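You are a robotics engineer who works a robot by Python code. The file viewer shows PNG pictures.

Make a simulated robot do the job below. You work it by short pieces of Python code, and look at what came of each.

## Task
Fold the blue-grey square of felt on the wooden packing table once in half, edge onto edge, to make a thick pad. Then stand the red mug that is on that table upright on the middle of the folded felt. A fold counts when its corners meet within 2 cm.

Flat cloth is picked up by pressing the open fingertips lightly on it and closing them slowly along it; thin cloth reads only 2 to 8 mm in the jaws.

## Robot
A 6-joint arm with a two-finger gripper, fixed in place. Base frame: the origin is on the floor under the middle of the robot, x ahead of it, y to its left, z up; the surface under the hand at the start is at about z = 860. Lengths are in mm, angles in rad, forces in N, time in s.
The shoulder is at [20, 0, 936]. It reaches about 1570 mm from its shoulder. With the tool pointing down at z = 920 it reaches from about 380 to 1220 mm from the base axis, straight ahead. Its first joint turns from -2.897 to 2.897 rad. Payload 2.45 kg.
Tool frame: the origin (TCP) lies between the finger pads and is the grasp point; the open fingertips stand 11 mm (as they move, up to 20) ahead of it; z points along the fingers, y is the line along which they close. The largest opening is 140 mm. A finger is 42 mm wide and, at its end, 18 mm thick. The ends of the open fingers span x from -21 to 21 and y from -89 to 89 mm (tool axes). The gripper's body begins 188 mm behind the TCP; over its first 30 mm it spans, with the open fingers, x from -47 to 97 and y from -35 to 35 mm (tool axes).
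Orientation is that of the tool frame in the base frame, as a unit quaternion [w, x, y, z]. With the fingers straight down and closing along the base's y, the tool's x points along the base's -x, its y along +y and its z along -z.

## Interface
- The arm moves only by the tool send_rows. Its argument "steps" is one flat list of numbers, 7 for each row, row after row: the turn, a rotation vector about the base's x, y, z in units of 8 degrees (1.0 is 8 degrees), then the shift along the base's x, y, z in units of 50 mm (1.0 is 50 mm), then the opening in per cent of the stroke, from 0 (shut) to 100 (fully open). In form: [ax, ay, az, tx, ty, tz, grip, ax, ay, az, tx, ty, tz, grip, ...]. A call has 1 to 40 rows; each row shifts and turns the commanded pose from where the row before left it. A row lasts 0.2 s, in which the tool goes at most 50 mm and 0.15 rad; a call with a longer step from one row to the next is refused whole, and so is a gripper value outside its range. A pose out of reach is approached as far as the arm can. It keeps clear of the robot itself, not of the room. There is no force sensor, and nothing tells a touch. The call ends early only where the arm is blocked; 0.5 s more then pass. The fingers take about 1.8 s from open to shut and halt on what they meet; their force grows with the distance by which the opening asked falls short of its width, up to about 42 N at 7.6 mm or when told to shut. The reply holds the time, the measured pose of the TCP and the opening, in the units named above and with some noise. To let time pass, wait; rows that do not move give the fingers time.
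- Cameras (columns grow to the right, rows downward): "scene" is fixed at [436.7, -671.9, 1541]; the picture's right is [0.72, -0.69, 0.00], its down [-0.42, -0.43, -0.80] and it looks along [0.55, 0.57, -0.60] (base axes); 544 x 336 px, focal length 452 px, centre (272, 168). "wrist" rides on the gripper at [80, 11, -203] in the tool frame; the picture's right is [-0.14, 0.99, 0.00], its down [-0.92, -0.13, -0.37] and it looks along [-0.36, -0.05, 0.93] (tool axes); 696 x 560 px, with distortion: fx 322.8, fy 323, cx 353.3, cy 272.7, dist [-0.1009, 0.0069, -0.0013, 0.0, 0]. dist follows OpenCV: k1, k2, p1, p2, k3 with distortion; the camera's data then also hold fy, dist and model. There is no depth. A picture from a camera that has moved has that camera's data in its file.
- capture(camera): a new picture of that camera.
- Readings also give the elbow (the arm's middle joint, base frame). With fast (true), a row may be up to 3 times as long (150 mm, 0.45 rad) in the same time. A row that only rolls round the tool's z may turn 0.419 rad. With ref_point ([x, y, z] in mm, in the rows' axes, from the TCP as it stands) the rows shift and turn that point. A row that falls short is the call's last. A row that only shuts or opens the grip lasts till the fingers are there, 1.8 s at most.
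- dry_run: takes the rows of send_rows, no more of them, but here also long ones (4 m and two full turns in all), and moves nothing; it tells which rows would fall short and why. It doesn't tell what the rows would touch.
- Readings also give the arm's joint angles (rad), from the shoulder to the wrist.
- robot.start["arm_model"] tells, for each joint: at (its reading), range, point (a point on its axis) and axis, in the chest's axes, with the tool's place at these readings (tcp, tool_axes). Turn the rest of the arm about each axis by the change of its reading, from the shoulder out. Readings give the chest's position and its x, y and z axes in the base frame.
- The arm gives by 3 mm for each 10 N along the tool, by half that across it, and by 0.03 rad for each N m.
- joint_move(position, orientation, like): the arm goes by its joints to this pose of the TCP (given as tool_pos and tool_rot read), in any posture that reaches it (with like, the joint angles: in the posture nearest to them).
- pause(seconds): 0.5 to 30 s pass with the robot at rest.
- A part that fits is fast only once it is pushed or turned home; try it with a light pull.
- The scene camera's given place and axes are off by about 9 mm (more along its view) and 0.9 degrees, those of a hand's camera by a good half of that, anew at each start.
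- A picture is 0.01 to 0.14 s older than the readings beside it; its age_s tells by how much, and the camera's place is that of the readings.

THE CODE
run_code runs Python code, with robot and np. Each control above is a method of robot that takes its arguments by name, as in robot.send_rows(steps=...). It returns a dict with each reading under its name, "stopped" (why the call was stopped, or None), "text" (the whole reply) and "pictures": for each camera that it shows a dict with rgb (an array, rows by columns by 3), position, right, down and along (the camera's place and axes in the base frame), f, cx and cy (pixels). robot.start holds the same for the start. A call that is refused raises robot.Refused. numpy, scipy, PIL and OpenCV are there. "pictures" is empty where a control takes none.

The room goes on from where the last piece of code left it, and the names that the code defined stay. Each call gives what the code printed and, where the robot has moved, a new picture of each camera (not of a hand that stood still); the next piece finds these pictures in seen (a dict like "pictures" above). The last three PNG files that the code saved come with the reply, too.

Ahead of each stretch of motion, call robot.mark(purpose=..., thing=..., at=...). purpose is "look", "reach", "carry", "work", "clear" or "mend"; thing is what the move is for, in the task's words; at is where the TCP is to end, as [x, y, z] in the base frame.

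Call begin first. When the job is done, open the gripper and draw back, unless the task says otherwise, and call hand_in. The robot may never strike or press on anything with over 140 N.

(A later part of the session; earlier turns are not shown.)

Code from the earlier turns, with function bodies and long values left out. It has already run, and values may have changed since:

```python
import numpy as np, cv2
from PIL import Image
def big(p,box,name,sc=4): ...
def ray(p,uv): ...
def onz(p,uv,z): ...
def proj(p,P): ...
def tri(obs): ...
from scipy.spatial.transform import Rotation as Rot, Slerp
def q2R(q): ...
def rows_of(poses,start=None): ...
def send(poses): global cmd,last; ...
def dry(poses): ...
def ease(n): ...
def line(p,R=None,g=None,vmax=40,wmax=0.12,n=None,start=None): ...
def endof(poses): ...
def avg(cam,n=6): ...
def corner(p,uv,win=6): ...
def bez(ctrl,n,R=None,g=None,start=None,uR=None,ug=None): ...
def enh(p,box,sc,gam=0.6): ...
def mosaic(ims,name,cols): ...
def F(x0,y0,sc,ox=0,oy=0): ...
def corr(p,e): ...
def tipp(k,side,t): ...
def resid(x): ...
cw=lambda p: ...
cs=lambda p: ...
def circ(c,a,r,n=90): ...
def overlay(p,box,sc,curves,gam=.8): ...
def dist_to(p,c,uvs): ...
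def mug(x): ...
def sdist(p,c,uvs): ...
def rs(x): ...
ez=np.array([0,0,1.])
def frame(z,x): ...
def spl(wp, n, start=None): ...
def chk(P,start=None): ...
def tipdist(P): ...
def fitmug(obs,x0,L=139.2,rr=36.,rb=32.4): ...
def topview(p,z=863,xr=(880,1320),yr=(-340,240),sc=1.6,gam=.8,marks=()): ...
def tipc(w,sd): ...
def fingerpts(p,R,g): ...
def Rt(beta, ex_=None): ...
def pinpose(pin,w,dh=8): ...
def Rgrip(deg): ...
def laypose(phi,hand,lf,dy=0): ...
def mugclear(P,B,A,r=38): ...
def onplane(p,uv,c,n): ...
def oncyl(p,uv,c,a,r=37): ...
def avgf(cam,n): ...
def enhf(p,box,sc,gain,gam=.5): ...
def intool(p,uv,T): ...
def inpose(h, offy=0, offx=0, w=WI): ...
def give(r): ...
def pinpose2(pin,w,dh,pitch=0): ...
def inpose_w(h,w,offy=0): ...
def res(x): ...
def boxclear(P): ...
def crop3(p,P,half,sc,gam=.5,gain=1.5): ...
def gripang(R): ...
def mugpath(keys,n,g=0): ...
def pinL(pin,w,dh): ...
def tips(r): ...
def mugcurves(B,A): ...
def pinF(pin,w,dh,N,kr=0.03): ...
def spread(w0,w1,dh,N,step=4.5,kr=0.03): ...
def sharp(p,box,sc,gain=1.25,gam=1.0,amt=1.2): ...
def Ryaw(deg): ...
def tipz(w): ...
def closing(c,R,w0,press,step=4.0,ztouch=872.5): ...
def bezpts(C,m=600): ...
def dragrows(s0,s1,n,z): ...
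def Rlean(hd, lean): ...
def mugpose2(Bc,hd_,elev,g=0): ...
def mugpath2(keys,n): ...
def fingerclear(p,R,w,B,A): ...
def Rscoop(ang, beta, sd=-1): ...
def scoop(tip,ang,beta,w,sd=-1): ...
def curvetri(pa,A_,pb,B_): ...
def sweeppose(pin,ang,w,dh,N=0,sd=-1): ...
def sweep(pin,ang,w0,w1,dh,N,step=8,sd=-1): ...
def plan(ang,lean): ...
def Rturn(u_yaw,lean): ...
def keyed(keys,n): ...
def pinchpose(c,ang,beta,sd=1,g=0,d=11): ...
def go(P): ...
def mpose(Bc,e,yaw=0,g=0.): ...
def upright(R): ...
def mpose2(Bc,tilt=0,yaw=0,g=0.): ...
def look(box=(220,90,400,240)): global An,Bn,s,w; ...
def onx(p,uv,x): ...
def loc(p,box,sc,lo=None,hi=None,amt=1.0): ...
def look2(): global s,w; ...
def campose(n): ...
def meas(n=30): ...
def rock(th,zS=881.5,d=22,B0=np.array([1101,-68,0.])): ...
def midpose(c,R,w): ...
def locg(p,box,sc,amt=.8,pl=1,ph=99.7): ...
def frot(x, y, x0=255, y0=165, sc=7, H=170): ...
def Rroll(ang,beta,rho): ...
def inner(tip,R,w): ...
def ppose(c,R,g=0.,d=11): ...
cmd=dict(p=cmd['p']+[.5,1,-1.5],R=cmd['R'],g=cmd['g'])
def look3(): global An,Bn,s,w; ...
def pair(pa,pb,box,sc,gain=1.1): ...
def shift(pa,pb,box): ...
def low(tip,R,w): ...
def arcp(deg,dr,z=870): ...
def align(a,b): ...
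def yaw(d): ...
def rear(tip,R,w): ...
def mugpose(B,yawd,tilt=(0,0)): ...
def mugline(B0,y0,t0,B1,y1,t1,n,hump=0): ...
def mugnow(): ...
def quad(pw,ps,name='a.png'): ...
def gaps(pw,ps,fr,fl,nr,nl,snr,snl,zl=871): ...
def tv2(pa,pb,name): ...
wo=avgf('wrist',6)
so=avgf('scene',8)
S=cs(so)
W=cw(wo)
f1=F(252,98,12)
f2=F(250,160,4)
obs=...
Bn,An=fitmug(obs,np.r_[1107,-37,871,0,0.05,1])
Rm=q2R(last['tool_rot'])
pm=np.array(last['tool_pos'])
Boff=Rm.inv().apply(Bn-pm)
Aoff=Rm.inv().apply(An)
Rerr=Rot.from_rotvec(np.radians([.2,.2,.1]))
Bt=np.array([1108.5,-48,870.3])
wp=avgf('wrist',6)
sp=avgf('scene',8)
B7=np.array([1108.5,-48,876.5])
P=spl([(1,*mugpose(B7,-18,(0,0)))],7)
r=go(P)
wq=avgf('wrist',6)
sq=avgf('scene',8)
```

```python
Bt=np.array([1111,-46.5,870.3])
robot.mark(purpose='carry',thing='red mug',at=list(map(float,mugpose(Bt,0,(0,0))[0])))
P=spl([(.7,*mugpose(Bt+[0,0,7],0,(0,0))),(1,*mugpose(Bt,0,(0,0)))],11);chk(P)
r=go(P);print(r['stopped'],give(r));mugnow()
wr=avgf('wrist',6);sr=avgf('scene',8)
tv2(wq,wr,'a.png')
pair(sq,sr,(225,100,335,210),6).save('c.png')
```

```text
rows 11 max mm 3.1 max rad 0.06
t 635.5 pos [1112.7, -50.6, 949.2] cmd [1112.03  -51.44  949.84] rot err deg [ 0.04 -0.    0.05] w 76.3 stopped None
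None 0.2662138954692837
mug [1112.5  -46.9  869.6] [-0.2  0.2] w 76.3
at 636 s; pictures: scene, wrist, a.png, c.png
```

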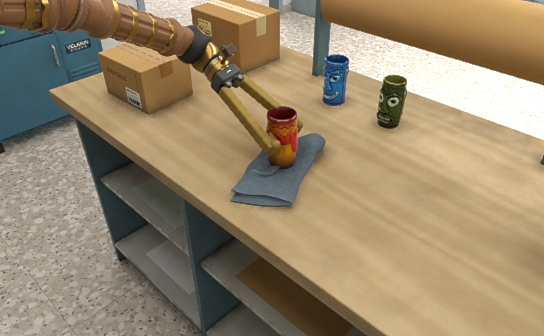

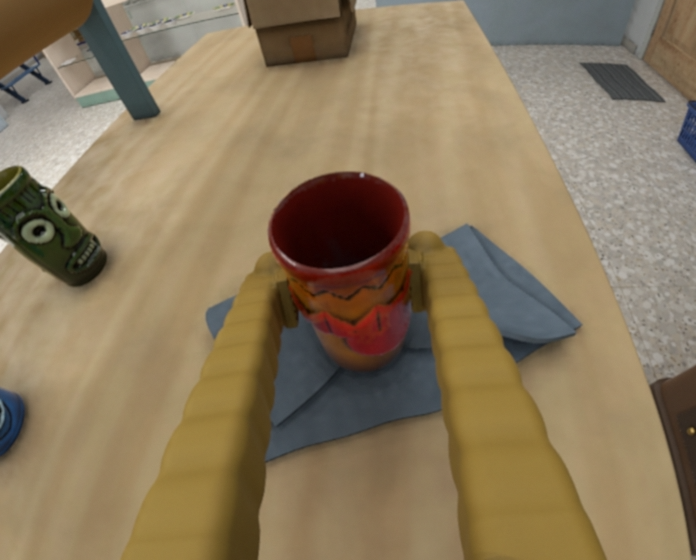

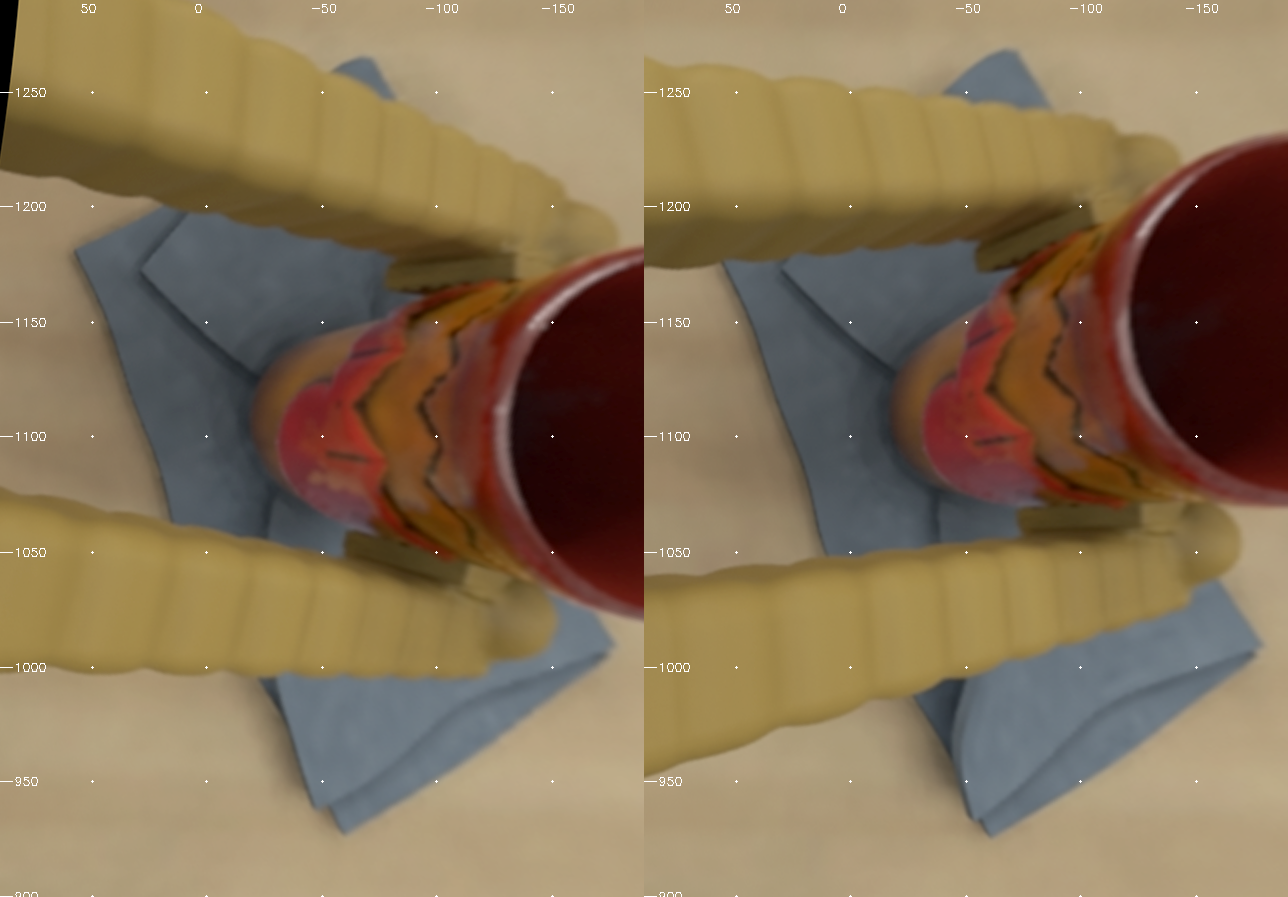

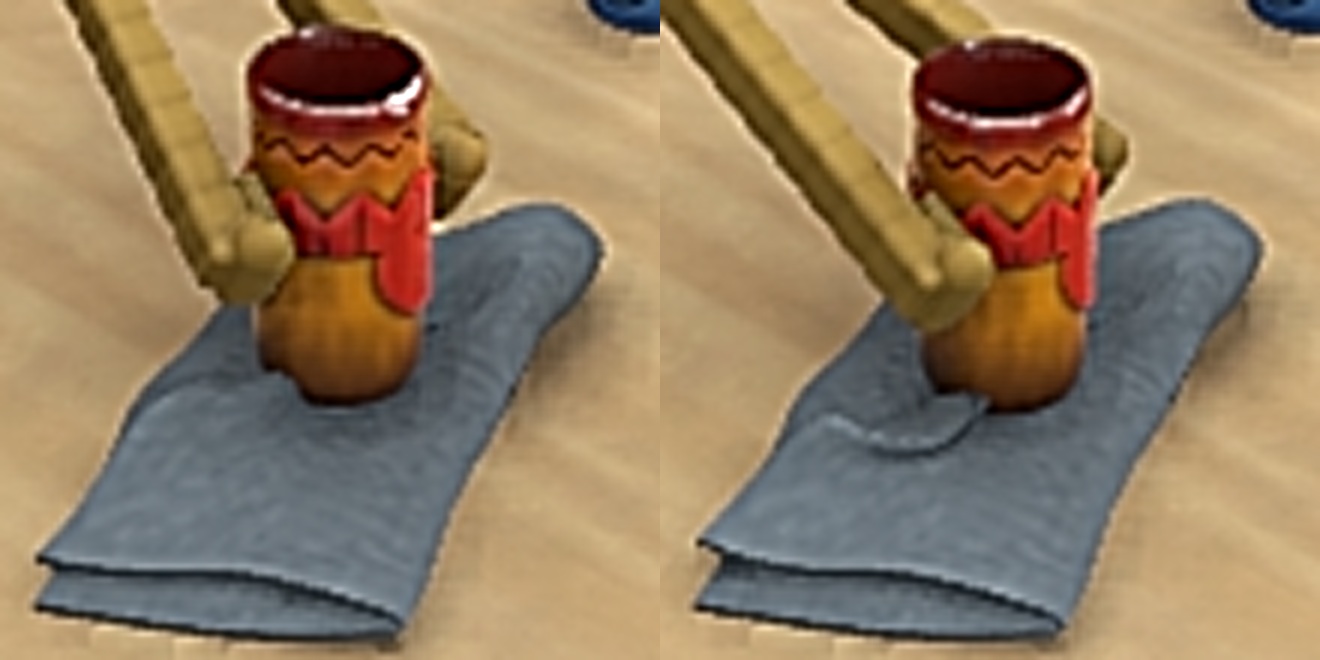

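```python
robot.mark(purpose='clear',thing='red mug',at=list(map(float,cmd['p'])))
pc_,Rc_=cmd['p'].copy(),cmd['R']
box=(272,102,298,122)
for g in (75.5,79.5,83.5):
    r=go([(pc_,Rc_,g/1.4),(pc_,Rc_,g/1.4)])
    s_=avgf('scene',5);d_,cc=shift(sr,s_,box);print(r['width'],d_,cc)
    if np.linalg.norm(d_)>2.5: break
ws=avgf('wrist',4)
pair(sr,s_,(225,100,335,210),6).save('c.png')
```

```text
t 636.6 pos [1113.0, -50.3, 948.8] cmd [1112.03  -51.44  949.84] rot err deg [-0.1   0.32  0.15] w 78.3 stopped None
78.3 [-2.33 -0.88] 0.9596584774227053
t 638.1 pos [1111.5, -50.9, 947.8] cmd [1112.03  -51.44  949.84] rot err deg [0.4  0.02 0.06] w 80.0 stopped None
80.0 [-3.16 -1.31] 0.9177841222010352
at 638 s; pictures: scene, wrist, c.png
```

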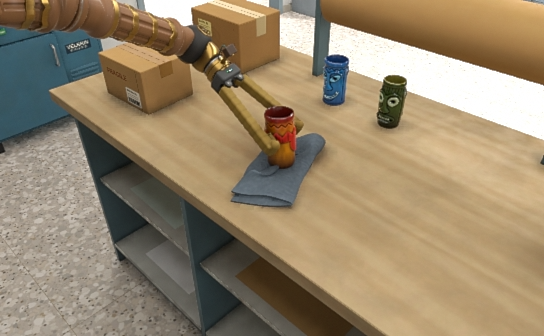

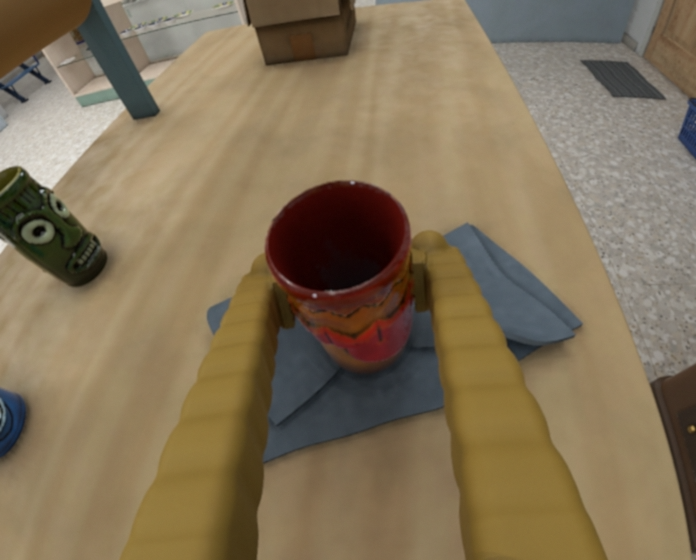

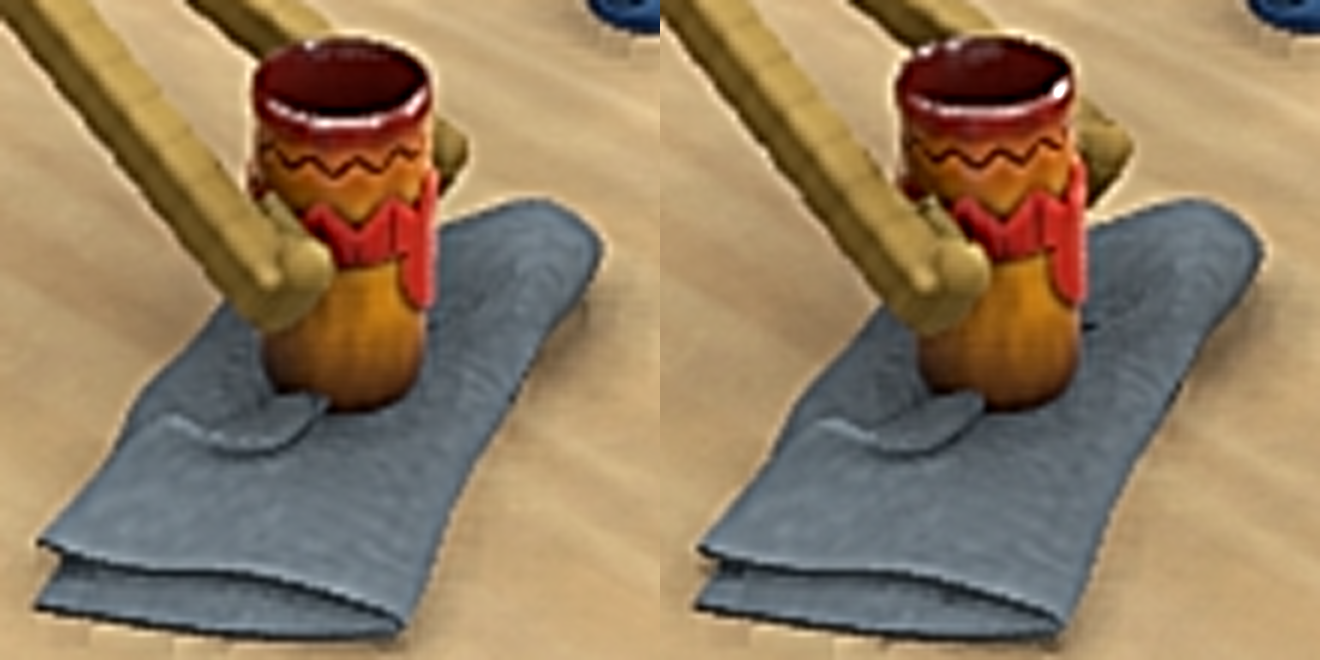

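```python
for g in (83.5,88):
    r=go([(pc_,Rc_,g/1.4),(pc_,Rc_,g/1.4)])
    s2=avgf('scene',5);d_,cc=shift(s_,s2,box);print(r['width'],d_,cc)
    if np.linalg.norm(d_)>3: break
ws=avgf('wrist',5)
pair(s_,s2,(225,100,335,210),6).save('c.png')
sharp(s2,(252,98,302,174),12,1.3).save('a.png')
sharp(ws,(250,160,430,390),4,1.6).save('b.png')
```

```text
t 638.9 pos [1111.6, -50.7, 947.3] cmd [1112.03  -51.44  949.84] rot err deg [0.4  0.02 0.06] w 82.6 stopped None
82.6 [-0.02 -0.35] 0.9518597817735948
t 639.7 pos [1111.8, -50.7, 947.9] cmd [1112.03  -51.44  949.84] rot err deg [0.35 0.06 0.13] w 87.9 stopped None
87.9 [ 0.02 -0.37] 0.9469185970061254
at 640 s; pictures: scene, wrist, c.png, a.png, b.png
```

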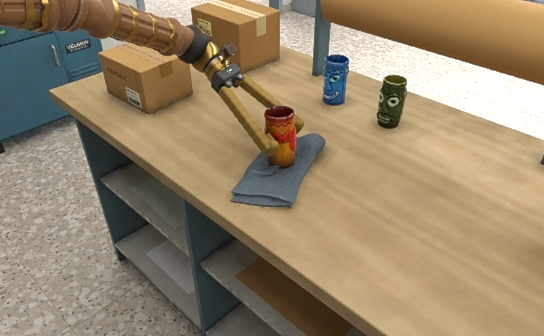

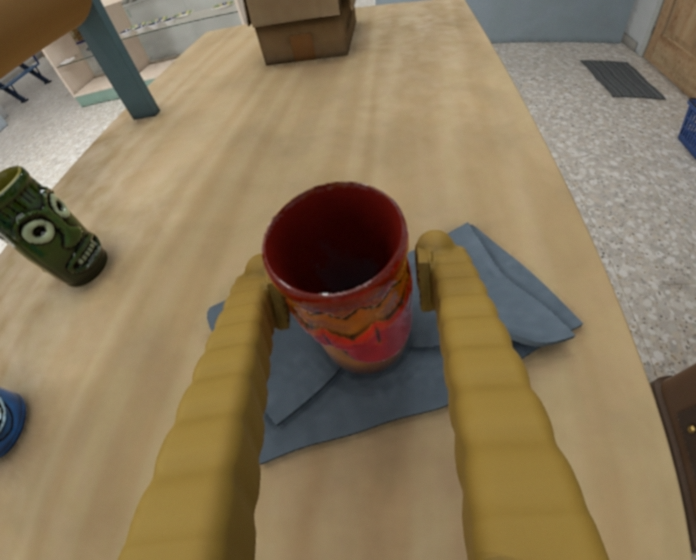

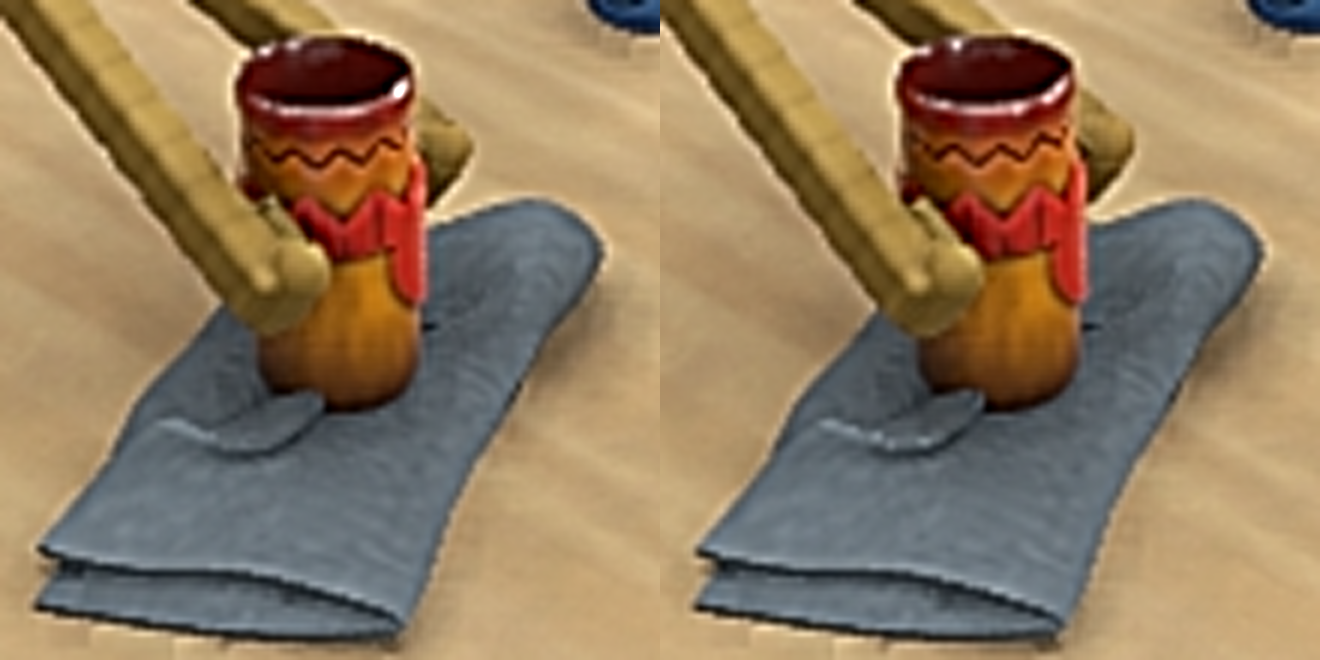

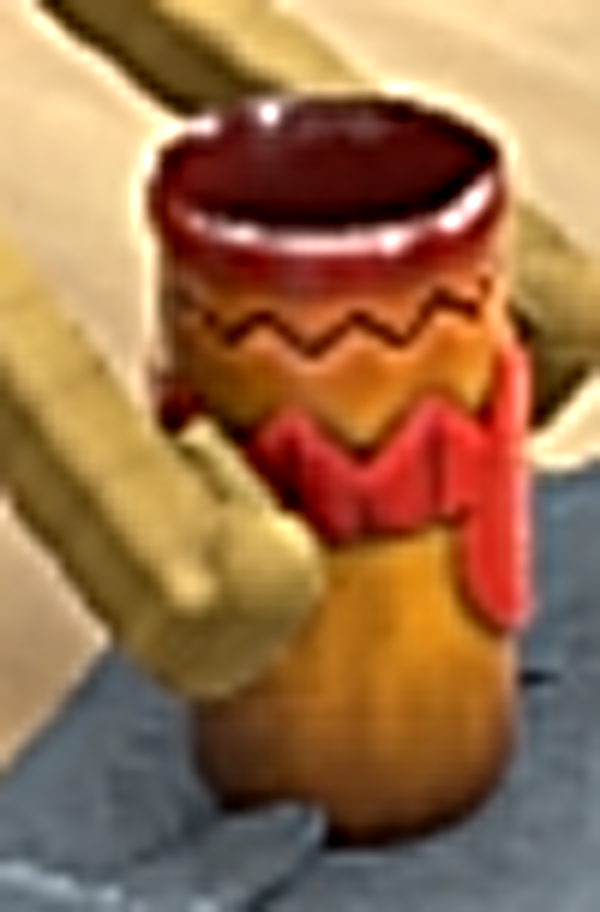

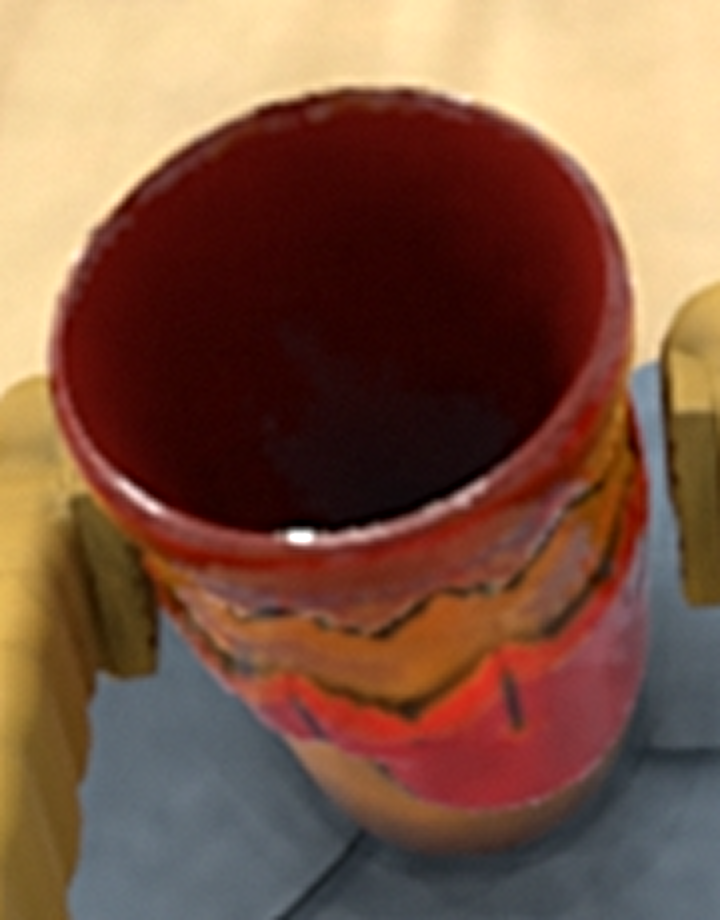

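```python
S=cs(s2);W=cw(ws);f1=F(252,98,12);f2=F(250,160,4)
obs=[(S,'rim',[f1(*u) for u in [(148,195),(165,150),(330,88),(400,97),(470,125),(506,175)]],1.5),
(S,'base',[f1(*u) for u in [(370,846),(440,830),(490,790)]],1),
(W,'rim',[f2(*u) for u in [(50,360),(80,250),(190,140),(370,86),(510,115),(600,205),(632,300)]],1),
(W,'base',[f2(*u) for u in [(365,828),(420,850),(470,855),(540,835),(600,795)]],1)]
Bs,As=fitmug(obs,np.r_[1111,-45,870,0,0.05,1]);print(np.degrees(np.arcsin(As[:2])).round(1))
print(onz(W,(273,425),871),onz(W,(260,463),864.5))
R=Rroll(-66,30,0);w=46
t0=np.array([1175,14,875.8]);zg=Rc_.apply([0,0,1])
wp_=[(.10,pc_-4*zg,Rc_,104/1.4),(.36,pc_-85*zg+[0,0,4],Rc_,104/1.4),(.80,*low(t0+[-6,16,45],R,w)),(1,*low(t0+[0,0,2],R,w))]
P=spl(wp_,34);chk(P)
print([float(min(c[0] for c in fingerclear(p,R_,g*1.4,Bs,As))) for p,R_,g in P])
print([round(min((p+R_.apply(tipc(g*1.4,s)))[2] for s in(1,-1))) for p,R_,g in P])
print(fingerclear(*low(t0,R,w)[:2],w,Bs,As))
```

```text
base [1108.23  -45.13  869.88] axis [0.024, 0.065, 0.998] elev 86.0 rin 31.5 [ 0.   -1.53 -0.71  1.77  1.48  1.08  0.77 -0.98 -0.45  0.35 -1.16 -0.57
  0.05  0.29 -0.29 -1.85  1.19  1.01 -0.57 -0.83 -0.86  1.79  0.  ]
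[1.4 3.7]
[1174.7    31.52  871.  ] [1181.74   58.56  864.5 ]
rows 34 max mm 13.6 max rad 0.145
[1.4, 4.5, 7.1, 8.0, 9.5, 11.8, 14.3, 16.9, 19.7, 23.2, 26.3, 28.2, 28.0, 27.1, 25.6, 23.7, 21.7, 17.4, 13.6, 12.9, 14.1, 17.0, 18.3, 19.3, 20.2, 21.2, 21.9, 22.4, 22.2, 21.9, 21.4, 20.9, 20.5, 20.4]
[945, 946, 947, 949, 953, 959, 966, 974, 981, 988, 992, 995, 994, 991, 986, 980, 973, 966, 960, 953, 948, 943, 939, 934, 930, 926, 922, 916, 909, 900, 892, 885, 880, 878]
[(np.float64(20.4), 100), (np.float64(31.3), 11)]
at 640 s; pictures: none, as the robot has not moved
```

```python
robot.mark(purpose='work',thing='far corner of the felt',at=list(map(float,low(t0,R,w)[0])))
wp_=[(.11,pc_-3*zg,Rc_,104/1.4),(.36,pc_-92*zg+[0,3,2],Rc_,104/1.4),(.80,*low(t0+[-3,24,45],R,w)),(1,*low(t0+[0,0,1.5],R,w))]
P=spl(wp_,34);chk(P)
print([float(min(c[0] for c in fingerclear(p,R_,g*1.4,Bs,As))) for p,R_,g in P])
r=go(P);print(r['stopped'],tips(r),give(r))
wa=avgf('wrist',4);sa=avgf('scene',8)
topview(cw(wa),z=867,xr=(1040,1300),yr=(-140,100),sc=3).save('a.png')
pair(s2,sa,(225,100,335,210),6).save('c.png')
```

```text
rows 34 max mm 15.8 max rad 0.145
[1.2, 3.9, 6.4, 7.5, 8.8, 11.2, 14.4, 17.7, 21.7, 26.7, 31.4, 34.1, 34.0, 33.1, 31.5, 29.6, 27.4, 24.2, 21.2, 20.8, 22.7, 23.9, 25.1, 25.6, 26.0, 27.1, 27.5, 27.2, 26.2, 24.9, 23.3, 21.9, 20.8, 20.4]
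t 647.1 pos [1185.4, -5.7, 903.3] cmd [1184.45   -7.23  903.05] rot err deg [ 0.05 -0.12  0.05] w 46.9 stopped None
None (array([1175.82,   15.91,  877.34]), array([1199.36,  -37.03,  910.8 ])) 0.7202242117732262
at 647 s; pictures: scene, wrist, a.png, c.png
```

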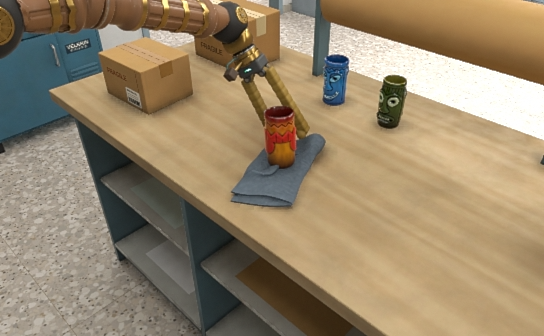

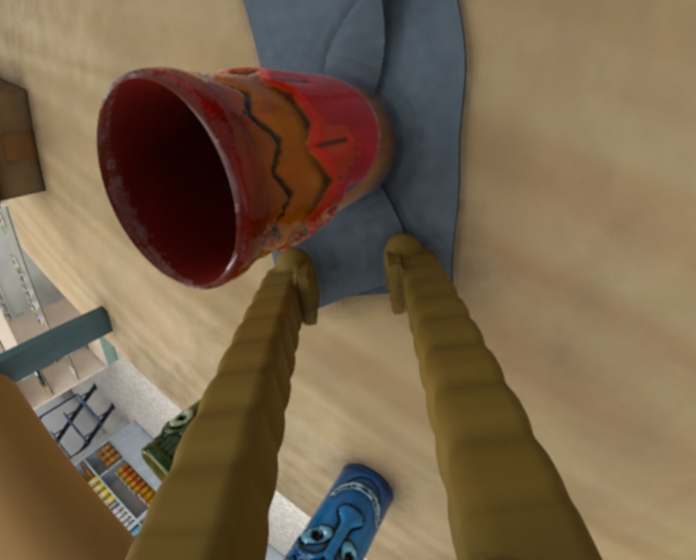

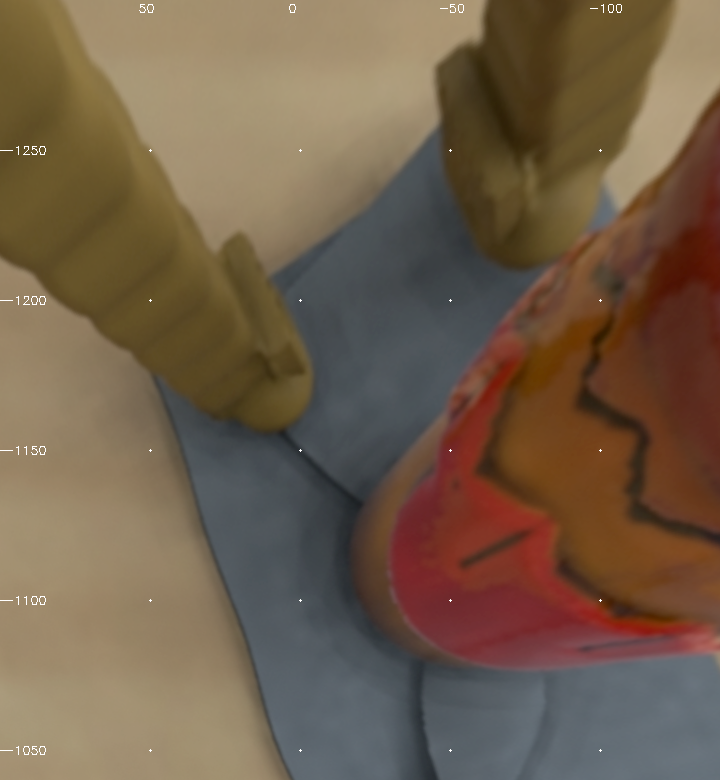

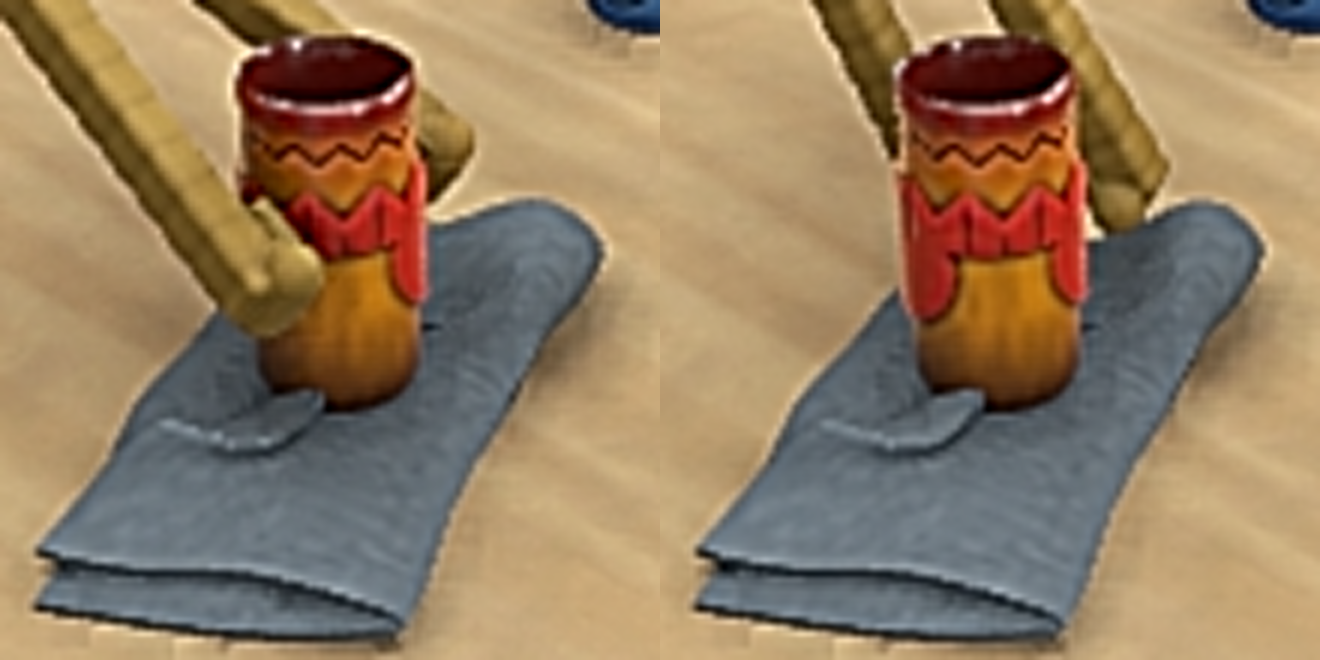

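```python
d=np.array([np.cos(np.radians(92)),np.sin(np.radians(92)),0])
P=spl([(.25,*low(t0+[0,0,.2],R,w)),(1,*low(t0+11*d+[0,0,.2],R,w))],7);chk(P)
r=go(P);print(r['stopped'],tips(r),give(r))
wb=avgf('wrist',4);sb=avgf('scene',8)
print(shift(sa,sb,(268,112,292,135)),shift(sa,sb,(266,150,298,172)))
def tvf(pa,pb,name,xr=(1030,1290),yr=(-110,100),sc=3):
    ims=[topview(cw(p),z=867,xr=xr,yr=yr,sc=sc) for p in (pa,pb)]
    im=Image.new('RGB',(sum(i.width for i in ims),ims[0].height));x=0
    for i in ims: im.paste(i,(x,0));x+=i.width
    im.save(name)
tvf(wa,wb,'a.png')
pair(sa,sb,(225,100,335,210),6).save('c.png')
```

```text
rows 7 max mm 3.1 max rad 0.0
t 648.7 pos [1185.0, 4.3, 900.8] cmd [1184.07    3.76  901.75] rot err deg [-0.06  0.26  0.2 ] w 46.5 stopped None
None (array([1175.27,   25.67,  874.96]), array([1199.03,  -26.82,  908.16])) -0.769442856057389
(array([-1.62, -0.91], dtype=float32), 0.967277492849437) (array([-0.42, -0.45], dtype=float32), 0.8304090762705045)
at 649 s; pictures: scene, wrist, a.png, c.png
```

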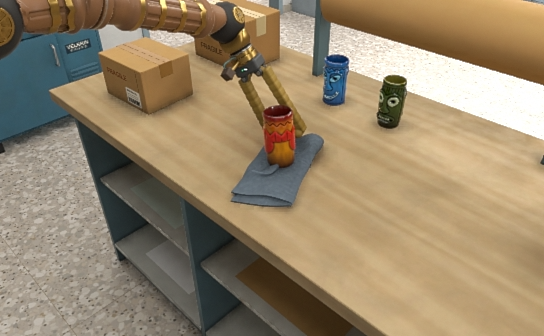

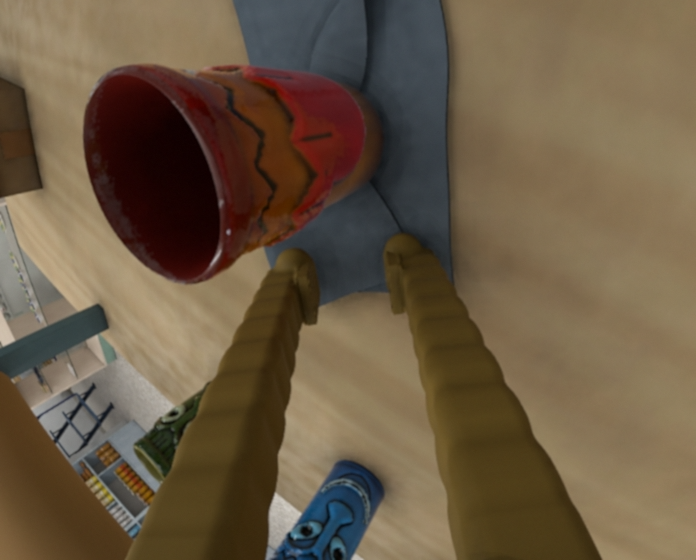

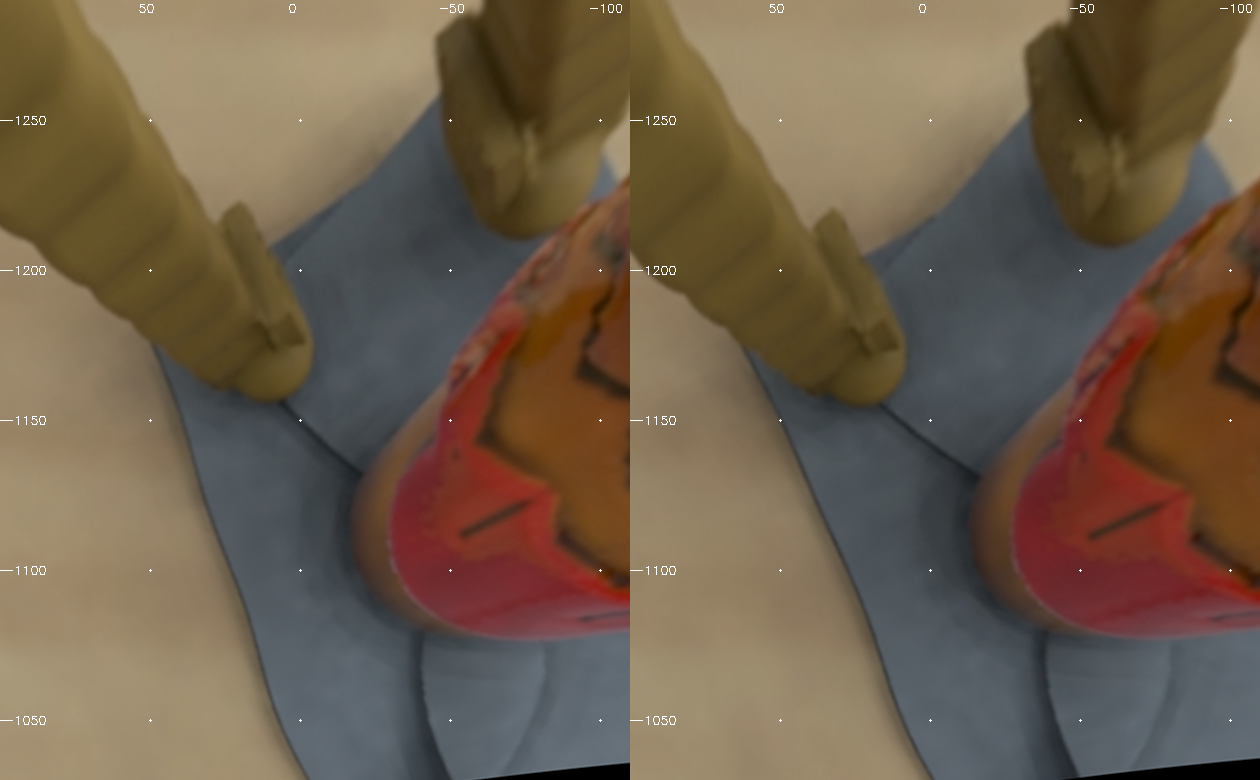

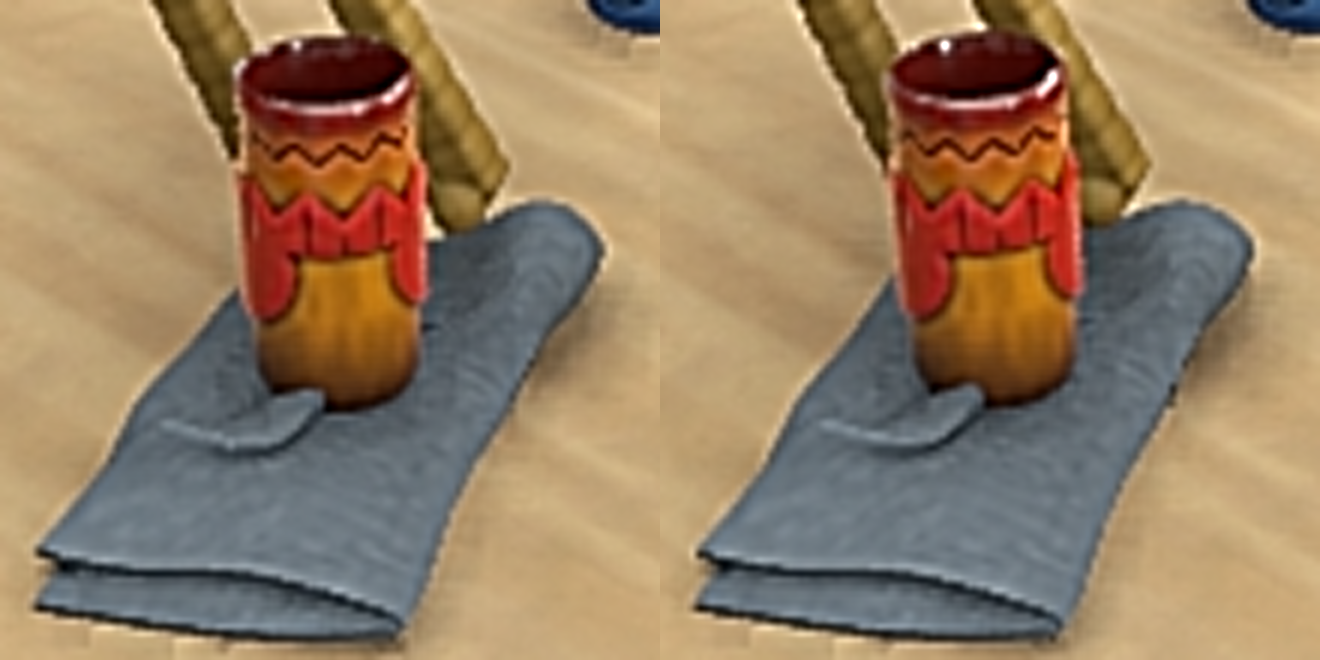

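```python
t1=t0+11*d+[0,0,.2];d2=np.array([np.cos(np.radians(142)),np.sin(np.radians(142)),0]);t2=t1+10*d2
print(fingerclear(*low(t2,R,w)[:2],w,Bs+[0,3,0],As+[0,.02,0]))
P=spl([(1,*low(t2,R,w))],5)
r=go(P);print(r['stopped'],tips(r),give(r))
wb2=avgf('wrist',4);sb2=avgf('scene',8)
print(shift(sb,sb2,(268,112,292,135)))
R2=Rroll(-56,32,0);tH=np.array([1116,100,920.])
robot.mark(purpose='clear',thing='far corner of the felt',at=list(map(float,low(tH,R2,w)[0])))
P=spl([(.35,*low(t2+[-1,2,13],R,w)),(1,*low(tH,R2,w))],10);chk(P)
print(min(min(c[0] for c in fingerclear(p,R_,w,Bs+[0,3,0],As+[0,.02,0])) for p,R_,g in P))
r=go(P);print(r['stopped'],tips(r))
wc=avgf('wrist',6);sc_=avgf('scene',8)
print(shift(sa,sc_,(268,112,292,135)))
tvf(wb2,wc,'a.png')
loc(wc,(290,210,390,310),9).save('b.png')
pair(sa,sc_,(225,100,335,210),6).save('c.png')
```

```text
[(np.float64(18.6), 80), (np.float64(36.3), 13)]
t 650.0 pos [1176.9, 10.8, 901.5] cmd [1176.19    9.92  901.75] rot err deg [ 0.03 -0.18  0.32] w 46.5 stopped None
None (array([1167.32,   32.19,  875.62]), array([1190.93,  -20.31,  908.91])) 0.0383431040925376
(array([-2.32, -0.26], dtype=float32), 0.9173618784603763)
rows 10 max mm 19.9 max rad 0.041
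16.8
t 652.5 pos [1128.5, 81.6, 946.4] cmd [1128.48   81.49  946.55] rot err deg [-0.   -0.17  0.04] w 46.9 stopped None
None (array([1115.86,  100.42,  919.6 ]), array([1147.52,   53.42,  955.15]))
(array([-4.09, -1.12], dtype=float32), 0.8987167265394223)
at 652 s; pictures: scene, wrist, a.png, b.png, c.png
```

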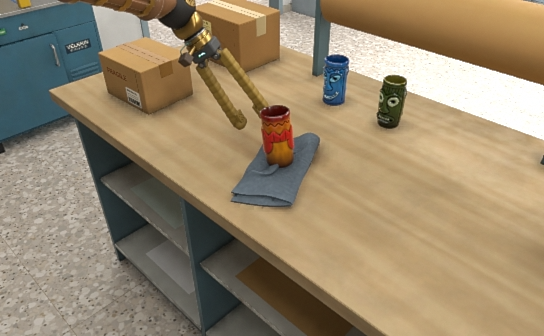

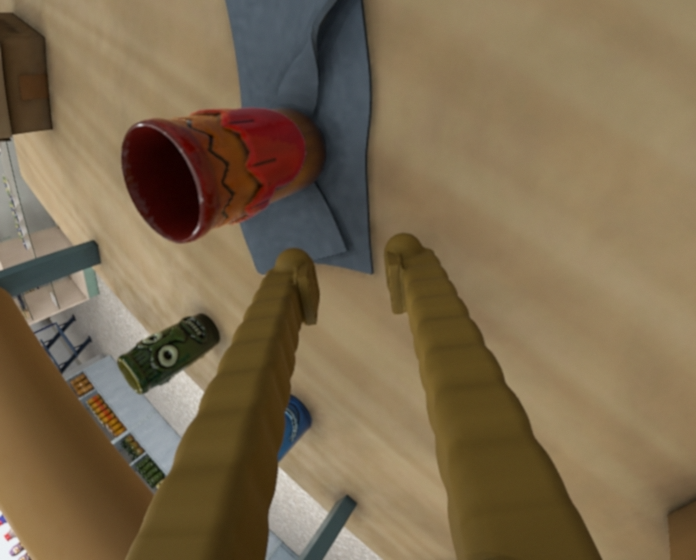

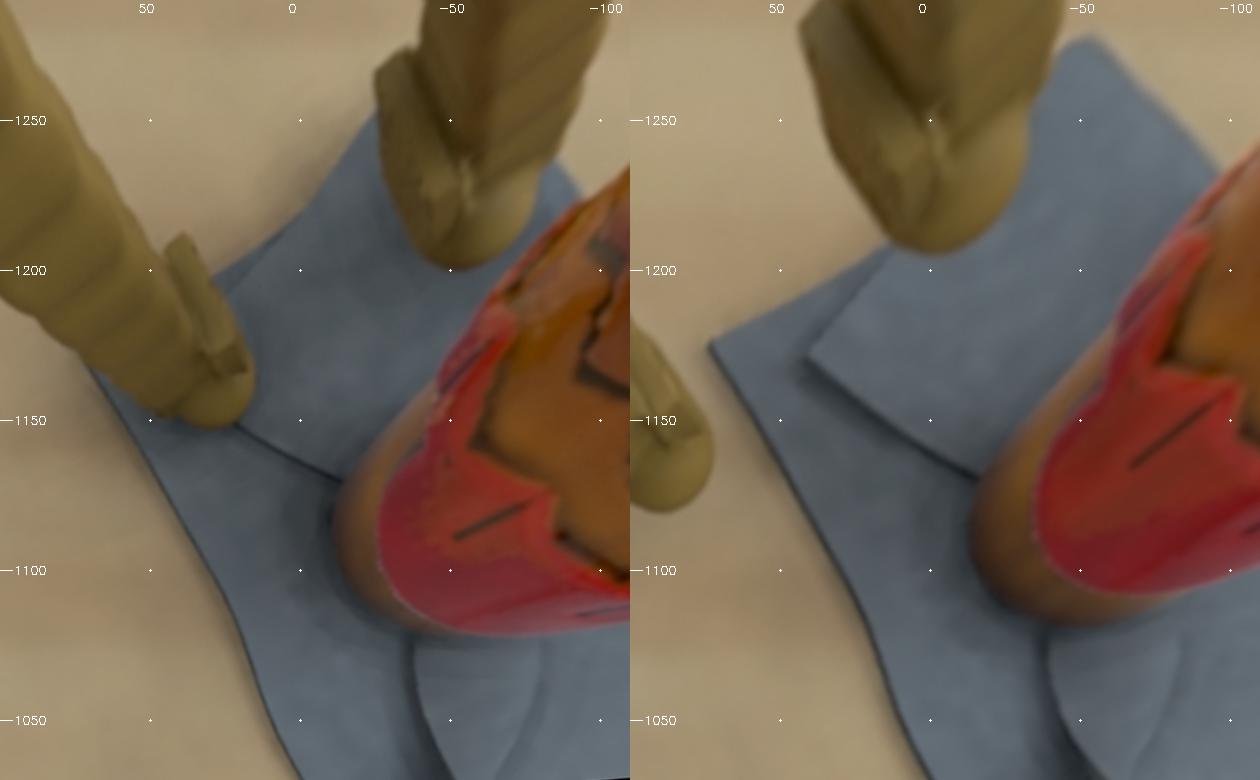

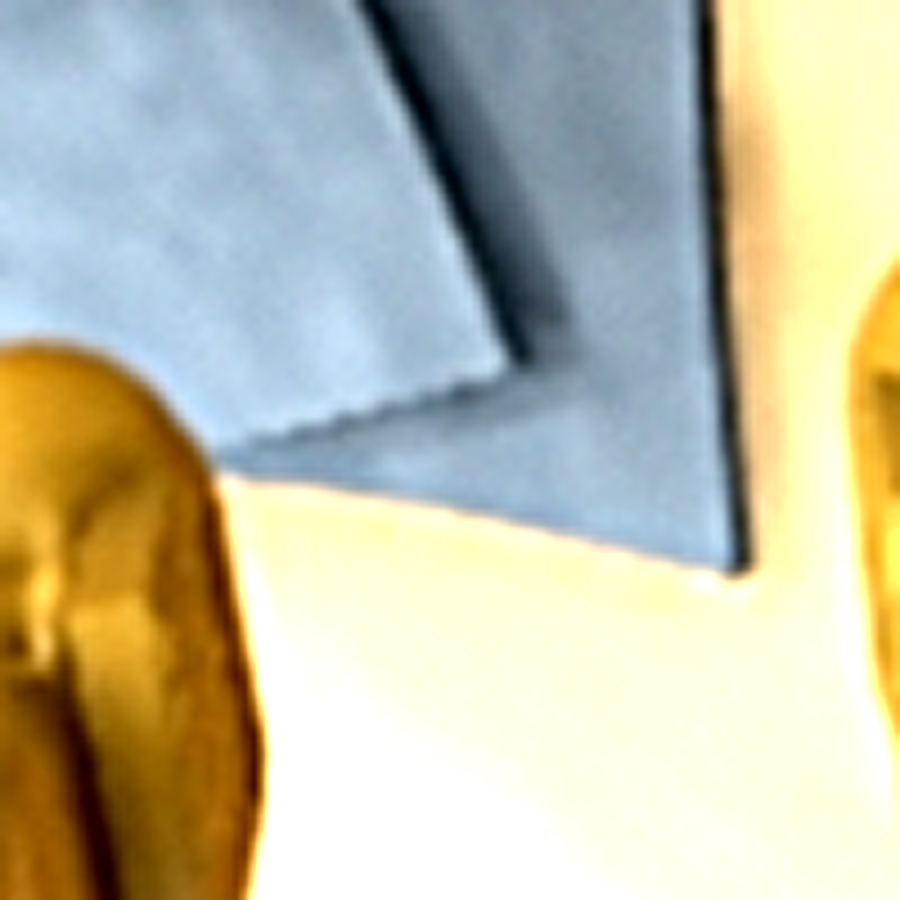

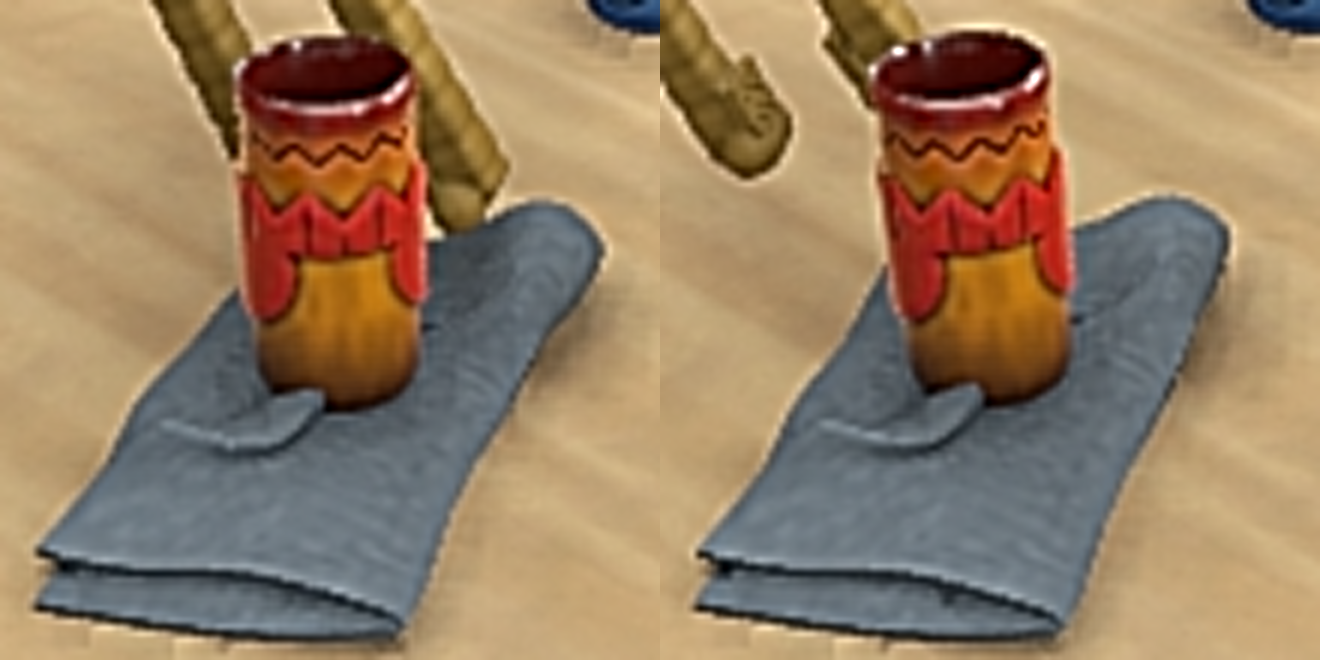

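```python
sharp(sc_,(250,98,300,174),12,1.3).save('a.png')
sharp(wc,(110,100,340,260),5,1.6).save('b.png')
W=cw(wc);S=cs(sc_);f=F(290,210,9)
print(onz(W,f(742,575),864).round(1),[onz(W,f(525,367),z).round(1).tolist() for z in(870,874,878)],onz(W,f(372,0),871).round(1),onz(W,f(708,0),864).round(1))
```

```text
[1177.6   73.2  864. ] [[1168.5, 43.6, 870.0], [1165.7, 45.1, 874.0], [1162.8, 46.6, 878.0]] [1142.5   12.2  871. ] [1124.7   42.6  864. ]
at 652 s; pictures: a.png, b.png
```

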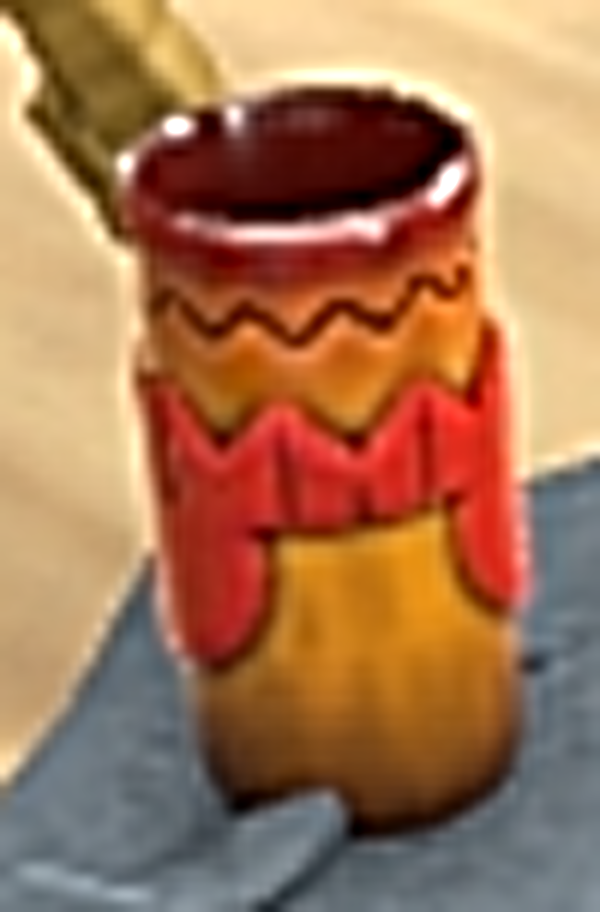

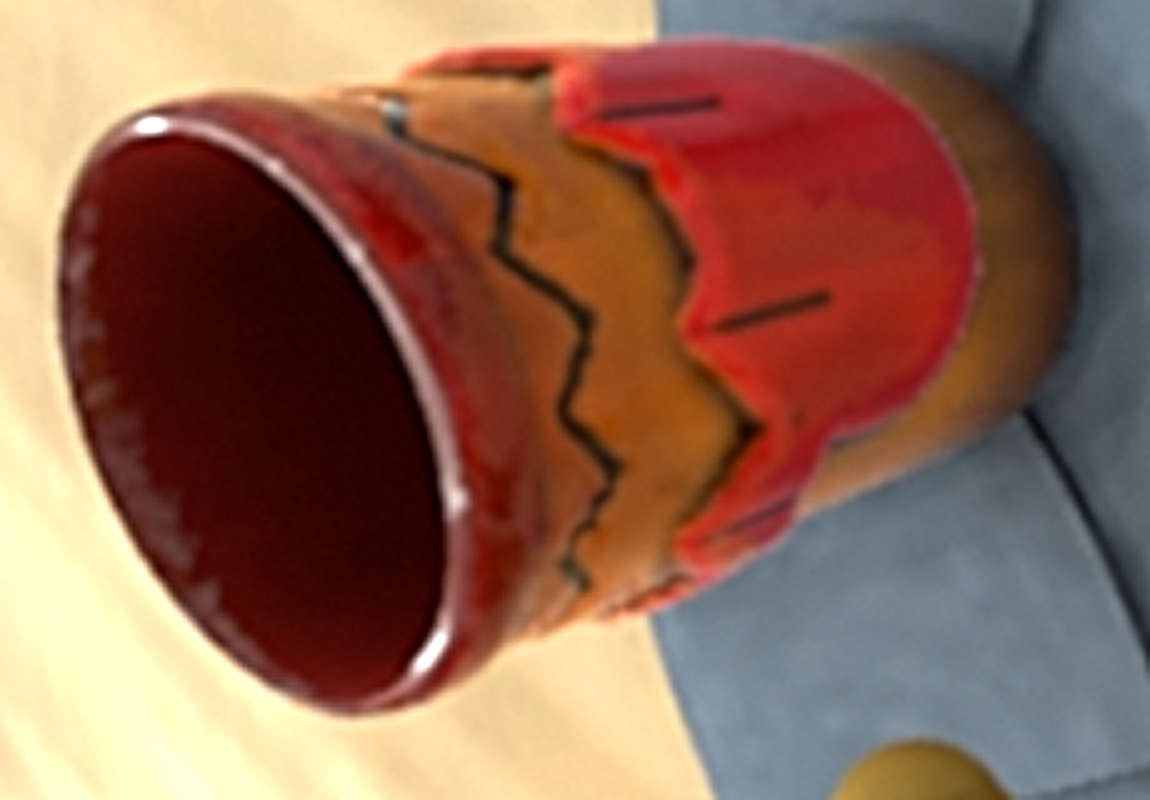

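```python
f1=F(250,98,12);f2=F(110,100,5)
obs=[(S,'rim',[f1(*u) for u in [(120,195),(150,145),(250,97),(340,85),(430,103),(478,155)]],1.5),
(S,'base',[f1(*u) for u in [(385,836),(450,818),(500,780)]],1),
(W,'rim',[f2(*u) for u in [(105,135),(58,260),(70,400),(120,530),(220,660),(330,713)]],1),
(W,'base',[f2(*u) for u in [(1010,100),(1060,175),(1080,260),(1062,360)]],1)]
Bs,As=fitmug(obs,np.r_[1110,-43,870,0,0.1,1]);print(np.degrees(np.arcsin(As[:2])).round(1))
for ang,be,w_ in [(-40,30,46),(-40,20,70),(-34,20,76),(-45,18,84)]:
    R_=Rroll(ang,be,0)
    for t in([1152,53,872],[1152,28,872]):
        print(ang,be,w_,fingerclear(*low(t,R_,w_)[:2],w_,Bs,As),(low(t,R_,w_)[0]+R_.apply(tipc(w_,-1))).round())
```

```text
base [1112.83  -43.62  872.05] axis [-0.014, 0.127, 0.992] elev 82.7 rin 31.5 [ 0.    0.67 -1.12 -0.67 -0.45 -1.06 -0.43  0.   -0.07 -0.46 -0.59 -0.14
  0.58  0.94  0.97 -0.74  0.54 -0.03 -0.02  0.45  0.  ]
[-0.8  7.3]
-40 30 46 [(np.float64(30.9), 98), (np.float64(46.1), 24)] [1196.   16.  905.]
-40 30 46 [(np.float64(11.2), 138), (np.float64(22.6), 39)] [1196.   -9.  905.]
-40 20 70 [(np.float64(30.0), 147), (np.float64(42.1), 64)] [1217.   -1.  903.]
-40 20 70 [(np.float64(15.8), 144), (np.float64(18.0), 99)] [1217.  -26.  903.]
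-34 20 76 [(np.float64(34.3), 148), (np.float64(39.3), 97)] [1227.    3.  905.]
-34 20 76 [(np.float64(21.0), 149), (np.float64(15.0), 99)] [1227.  -22.  905.]
-45 18 84 [(np.float64(29.2), 146), (np.float64(40.9), 98)] [1222.  -17.  904.]
-45 18 84 [(np.float64(19.0), 148), (np.float64(17.0), 100)] [1222.  -42.  904.]
at 652 s; pictures: none, as the robot has not moved
```

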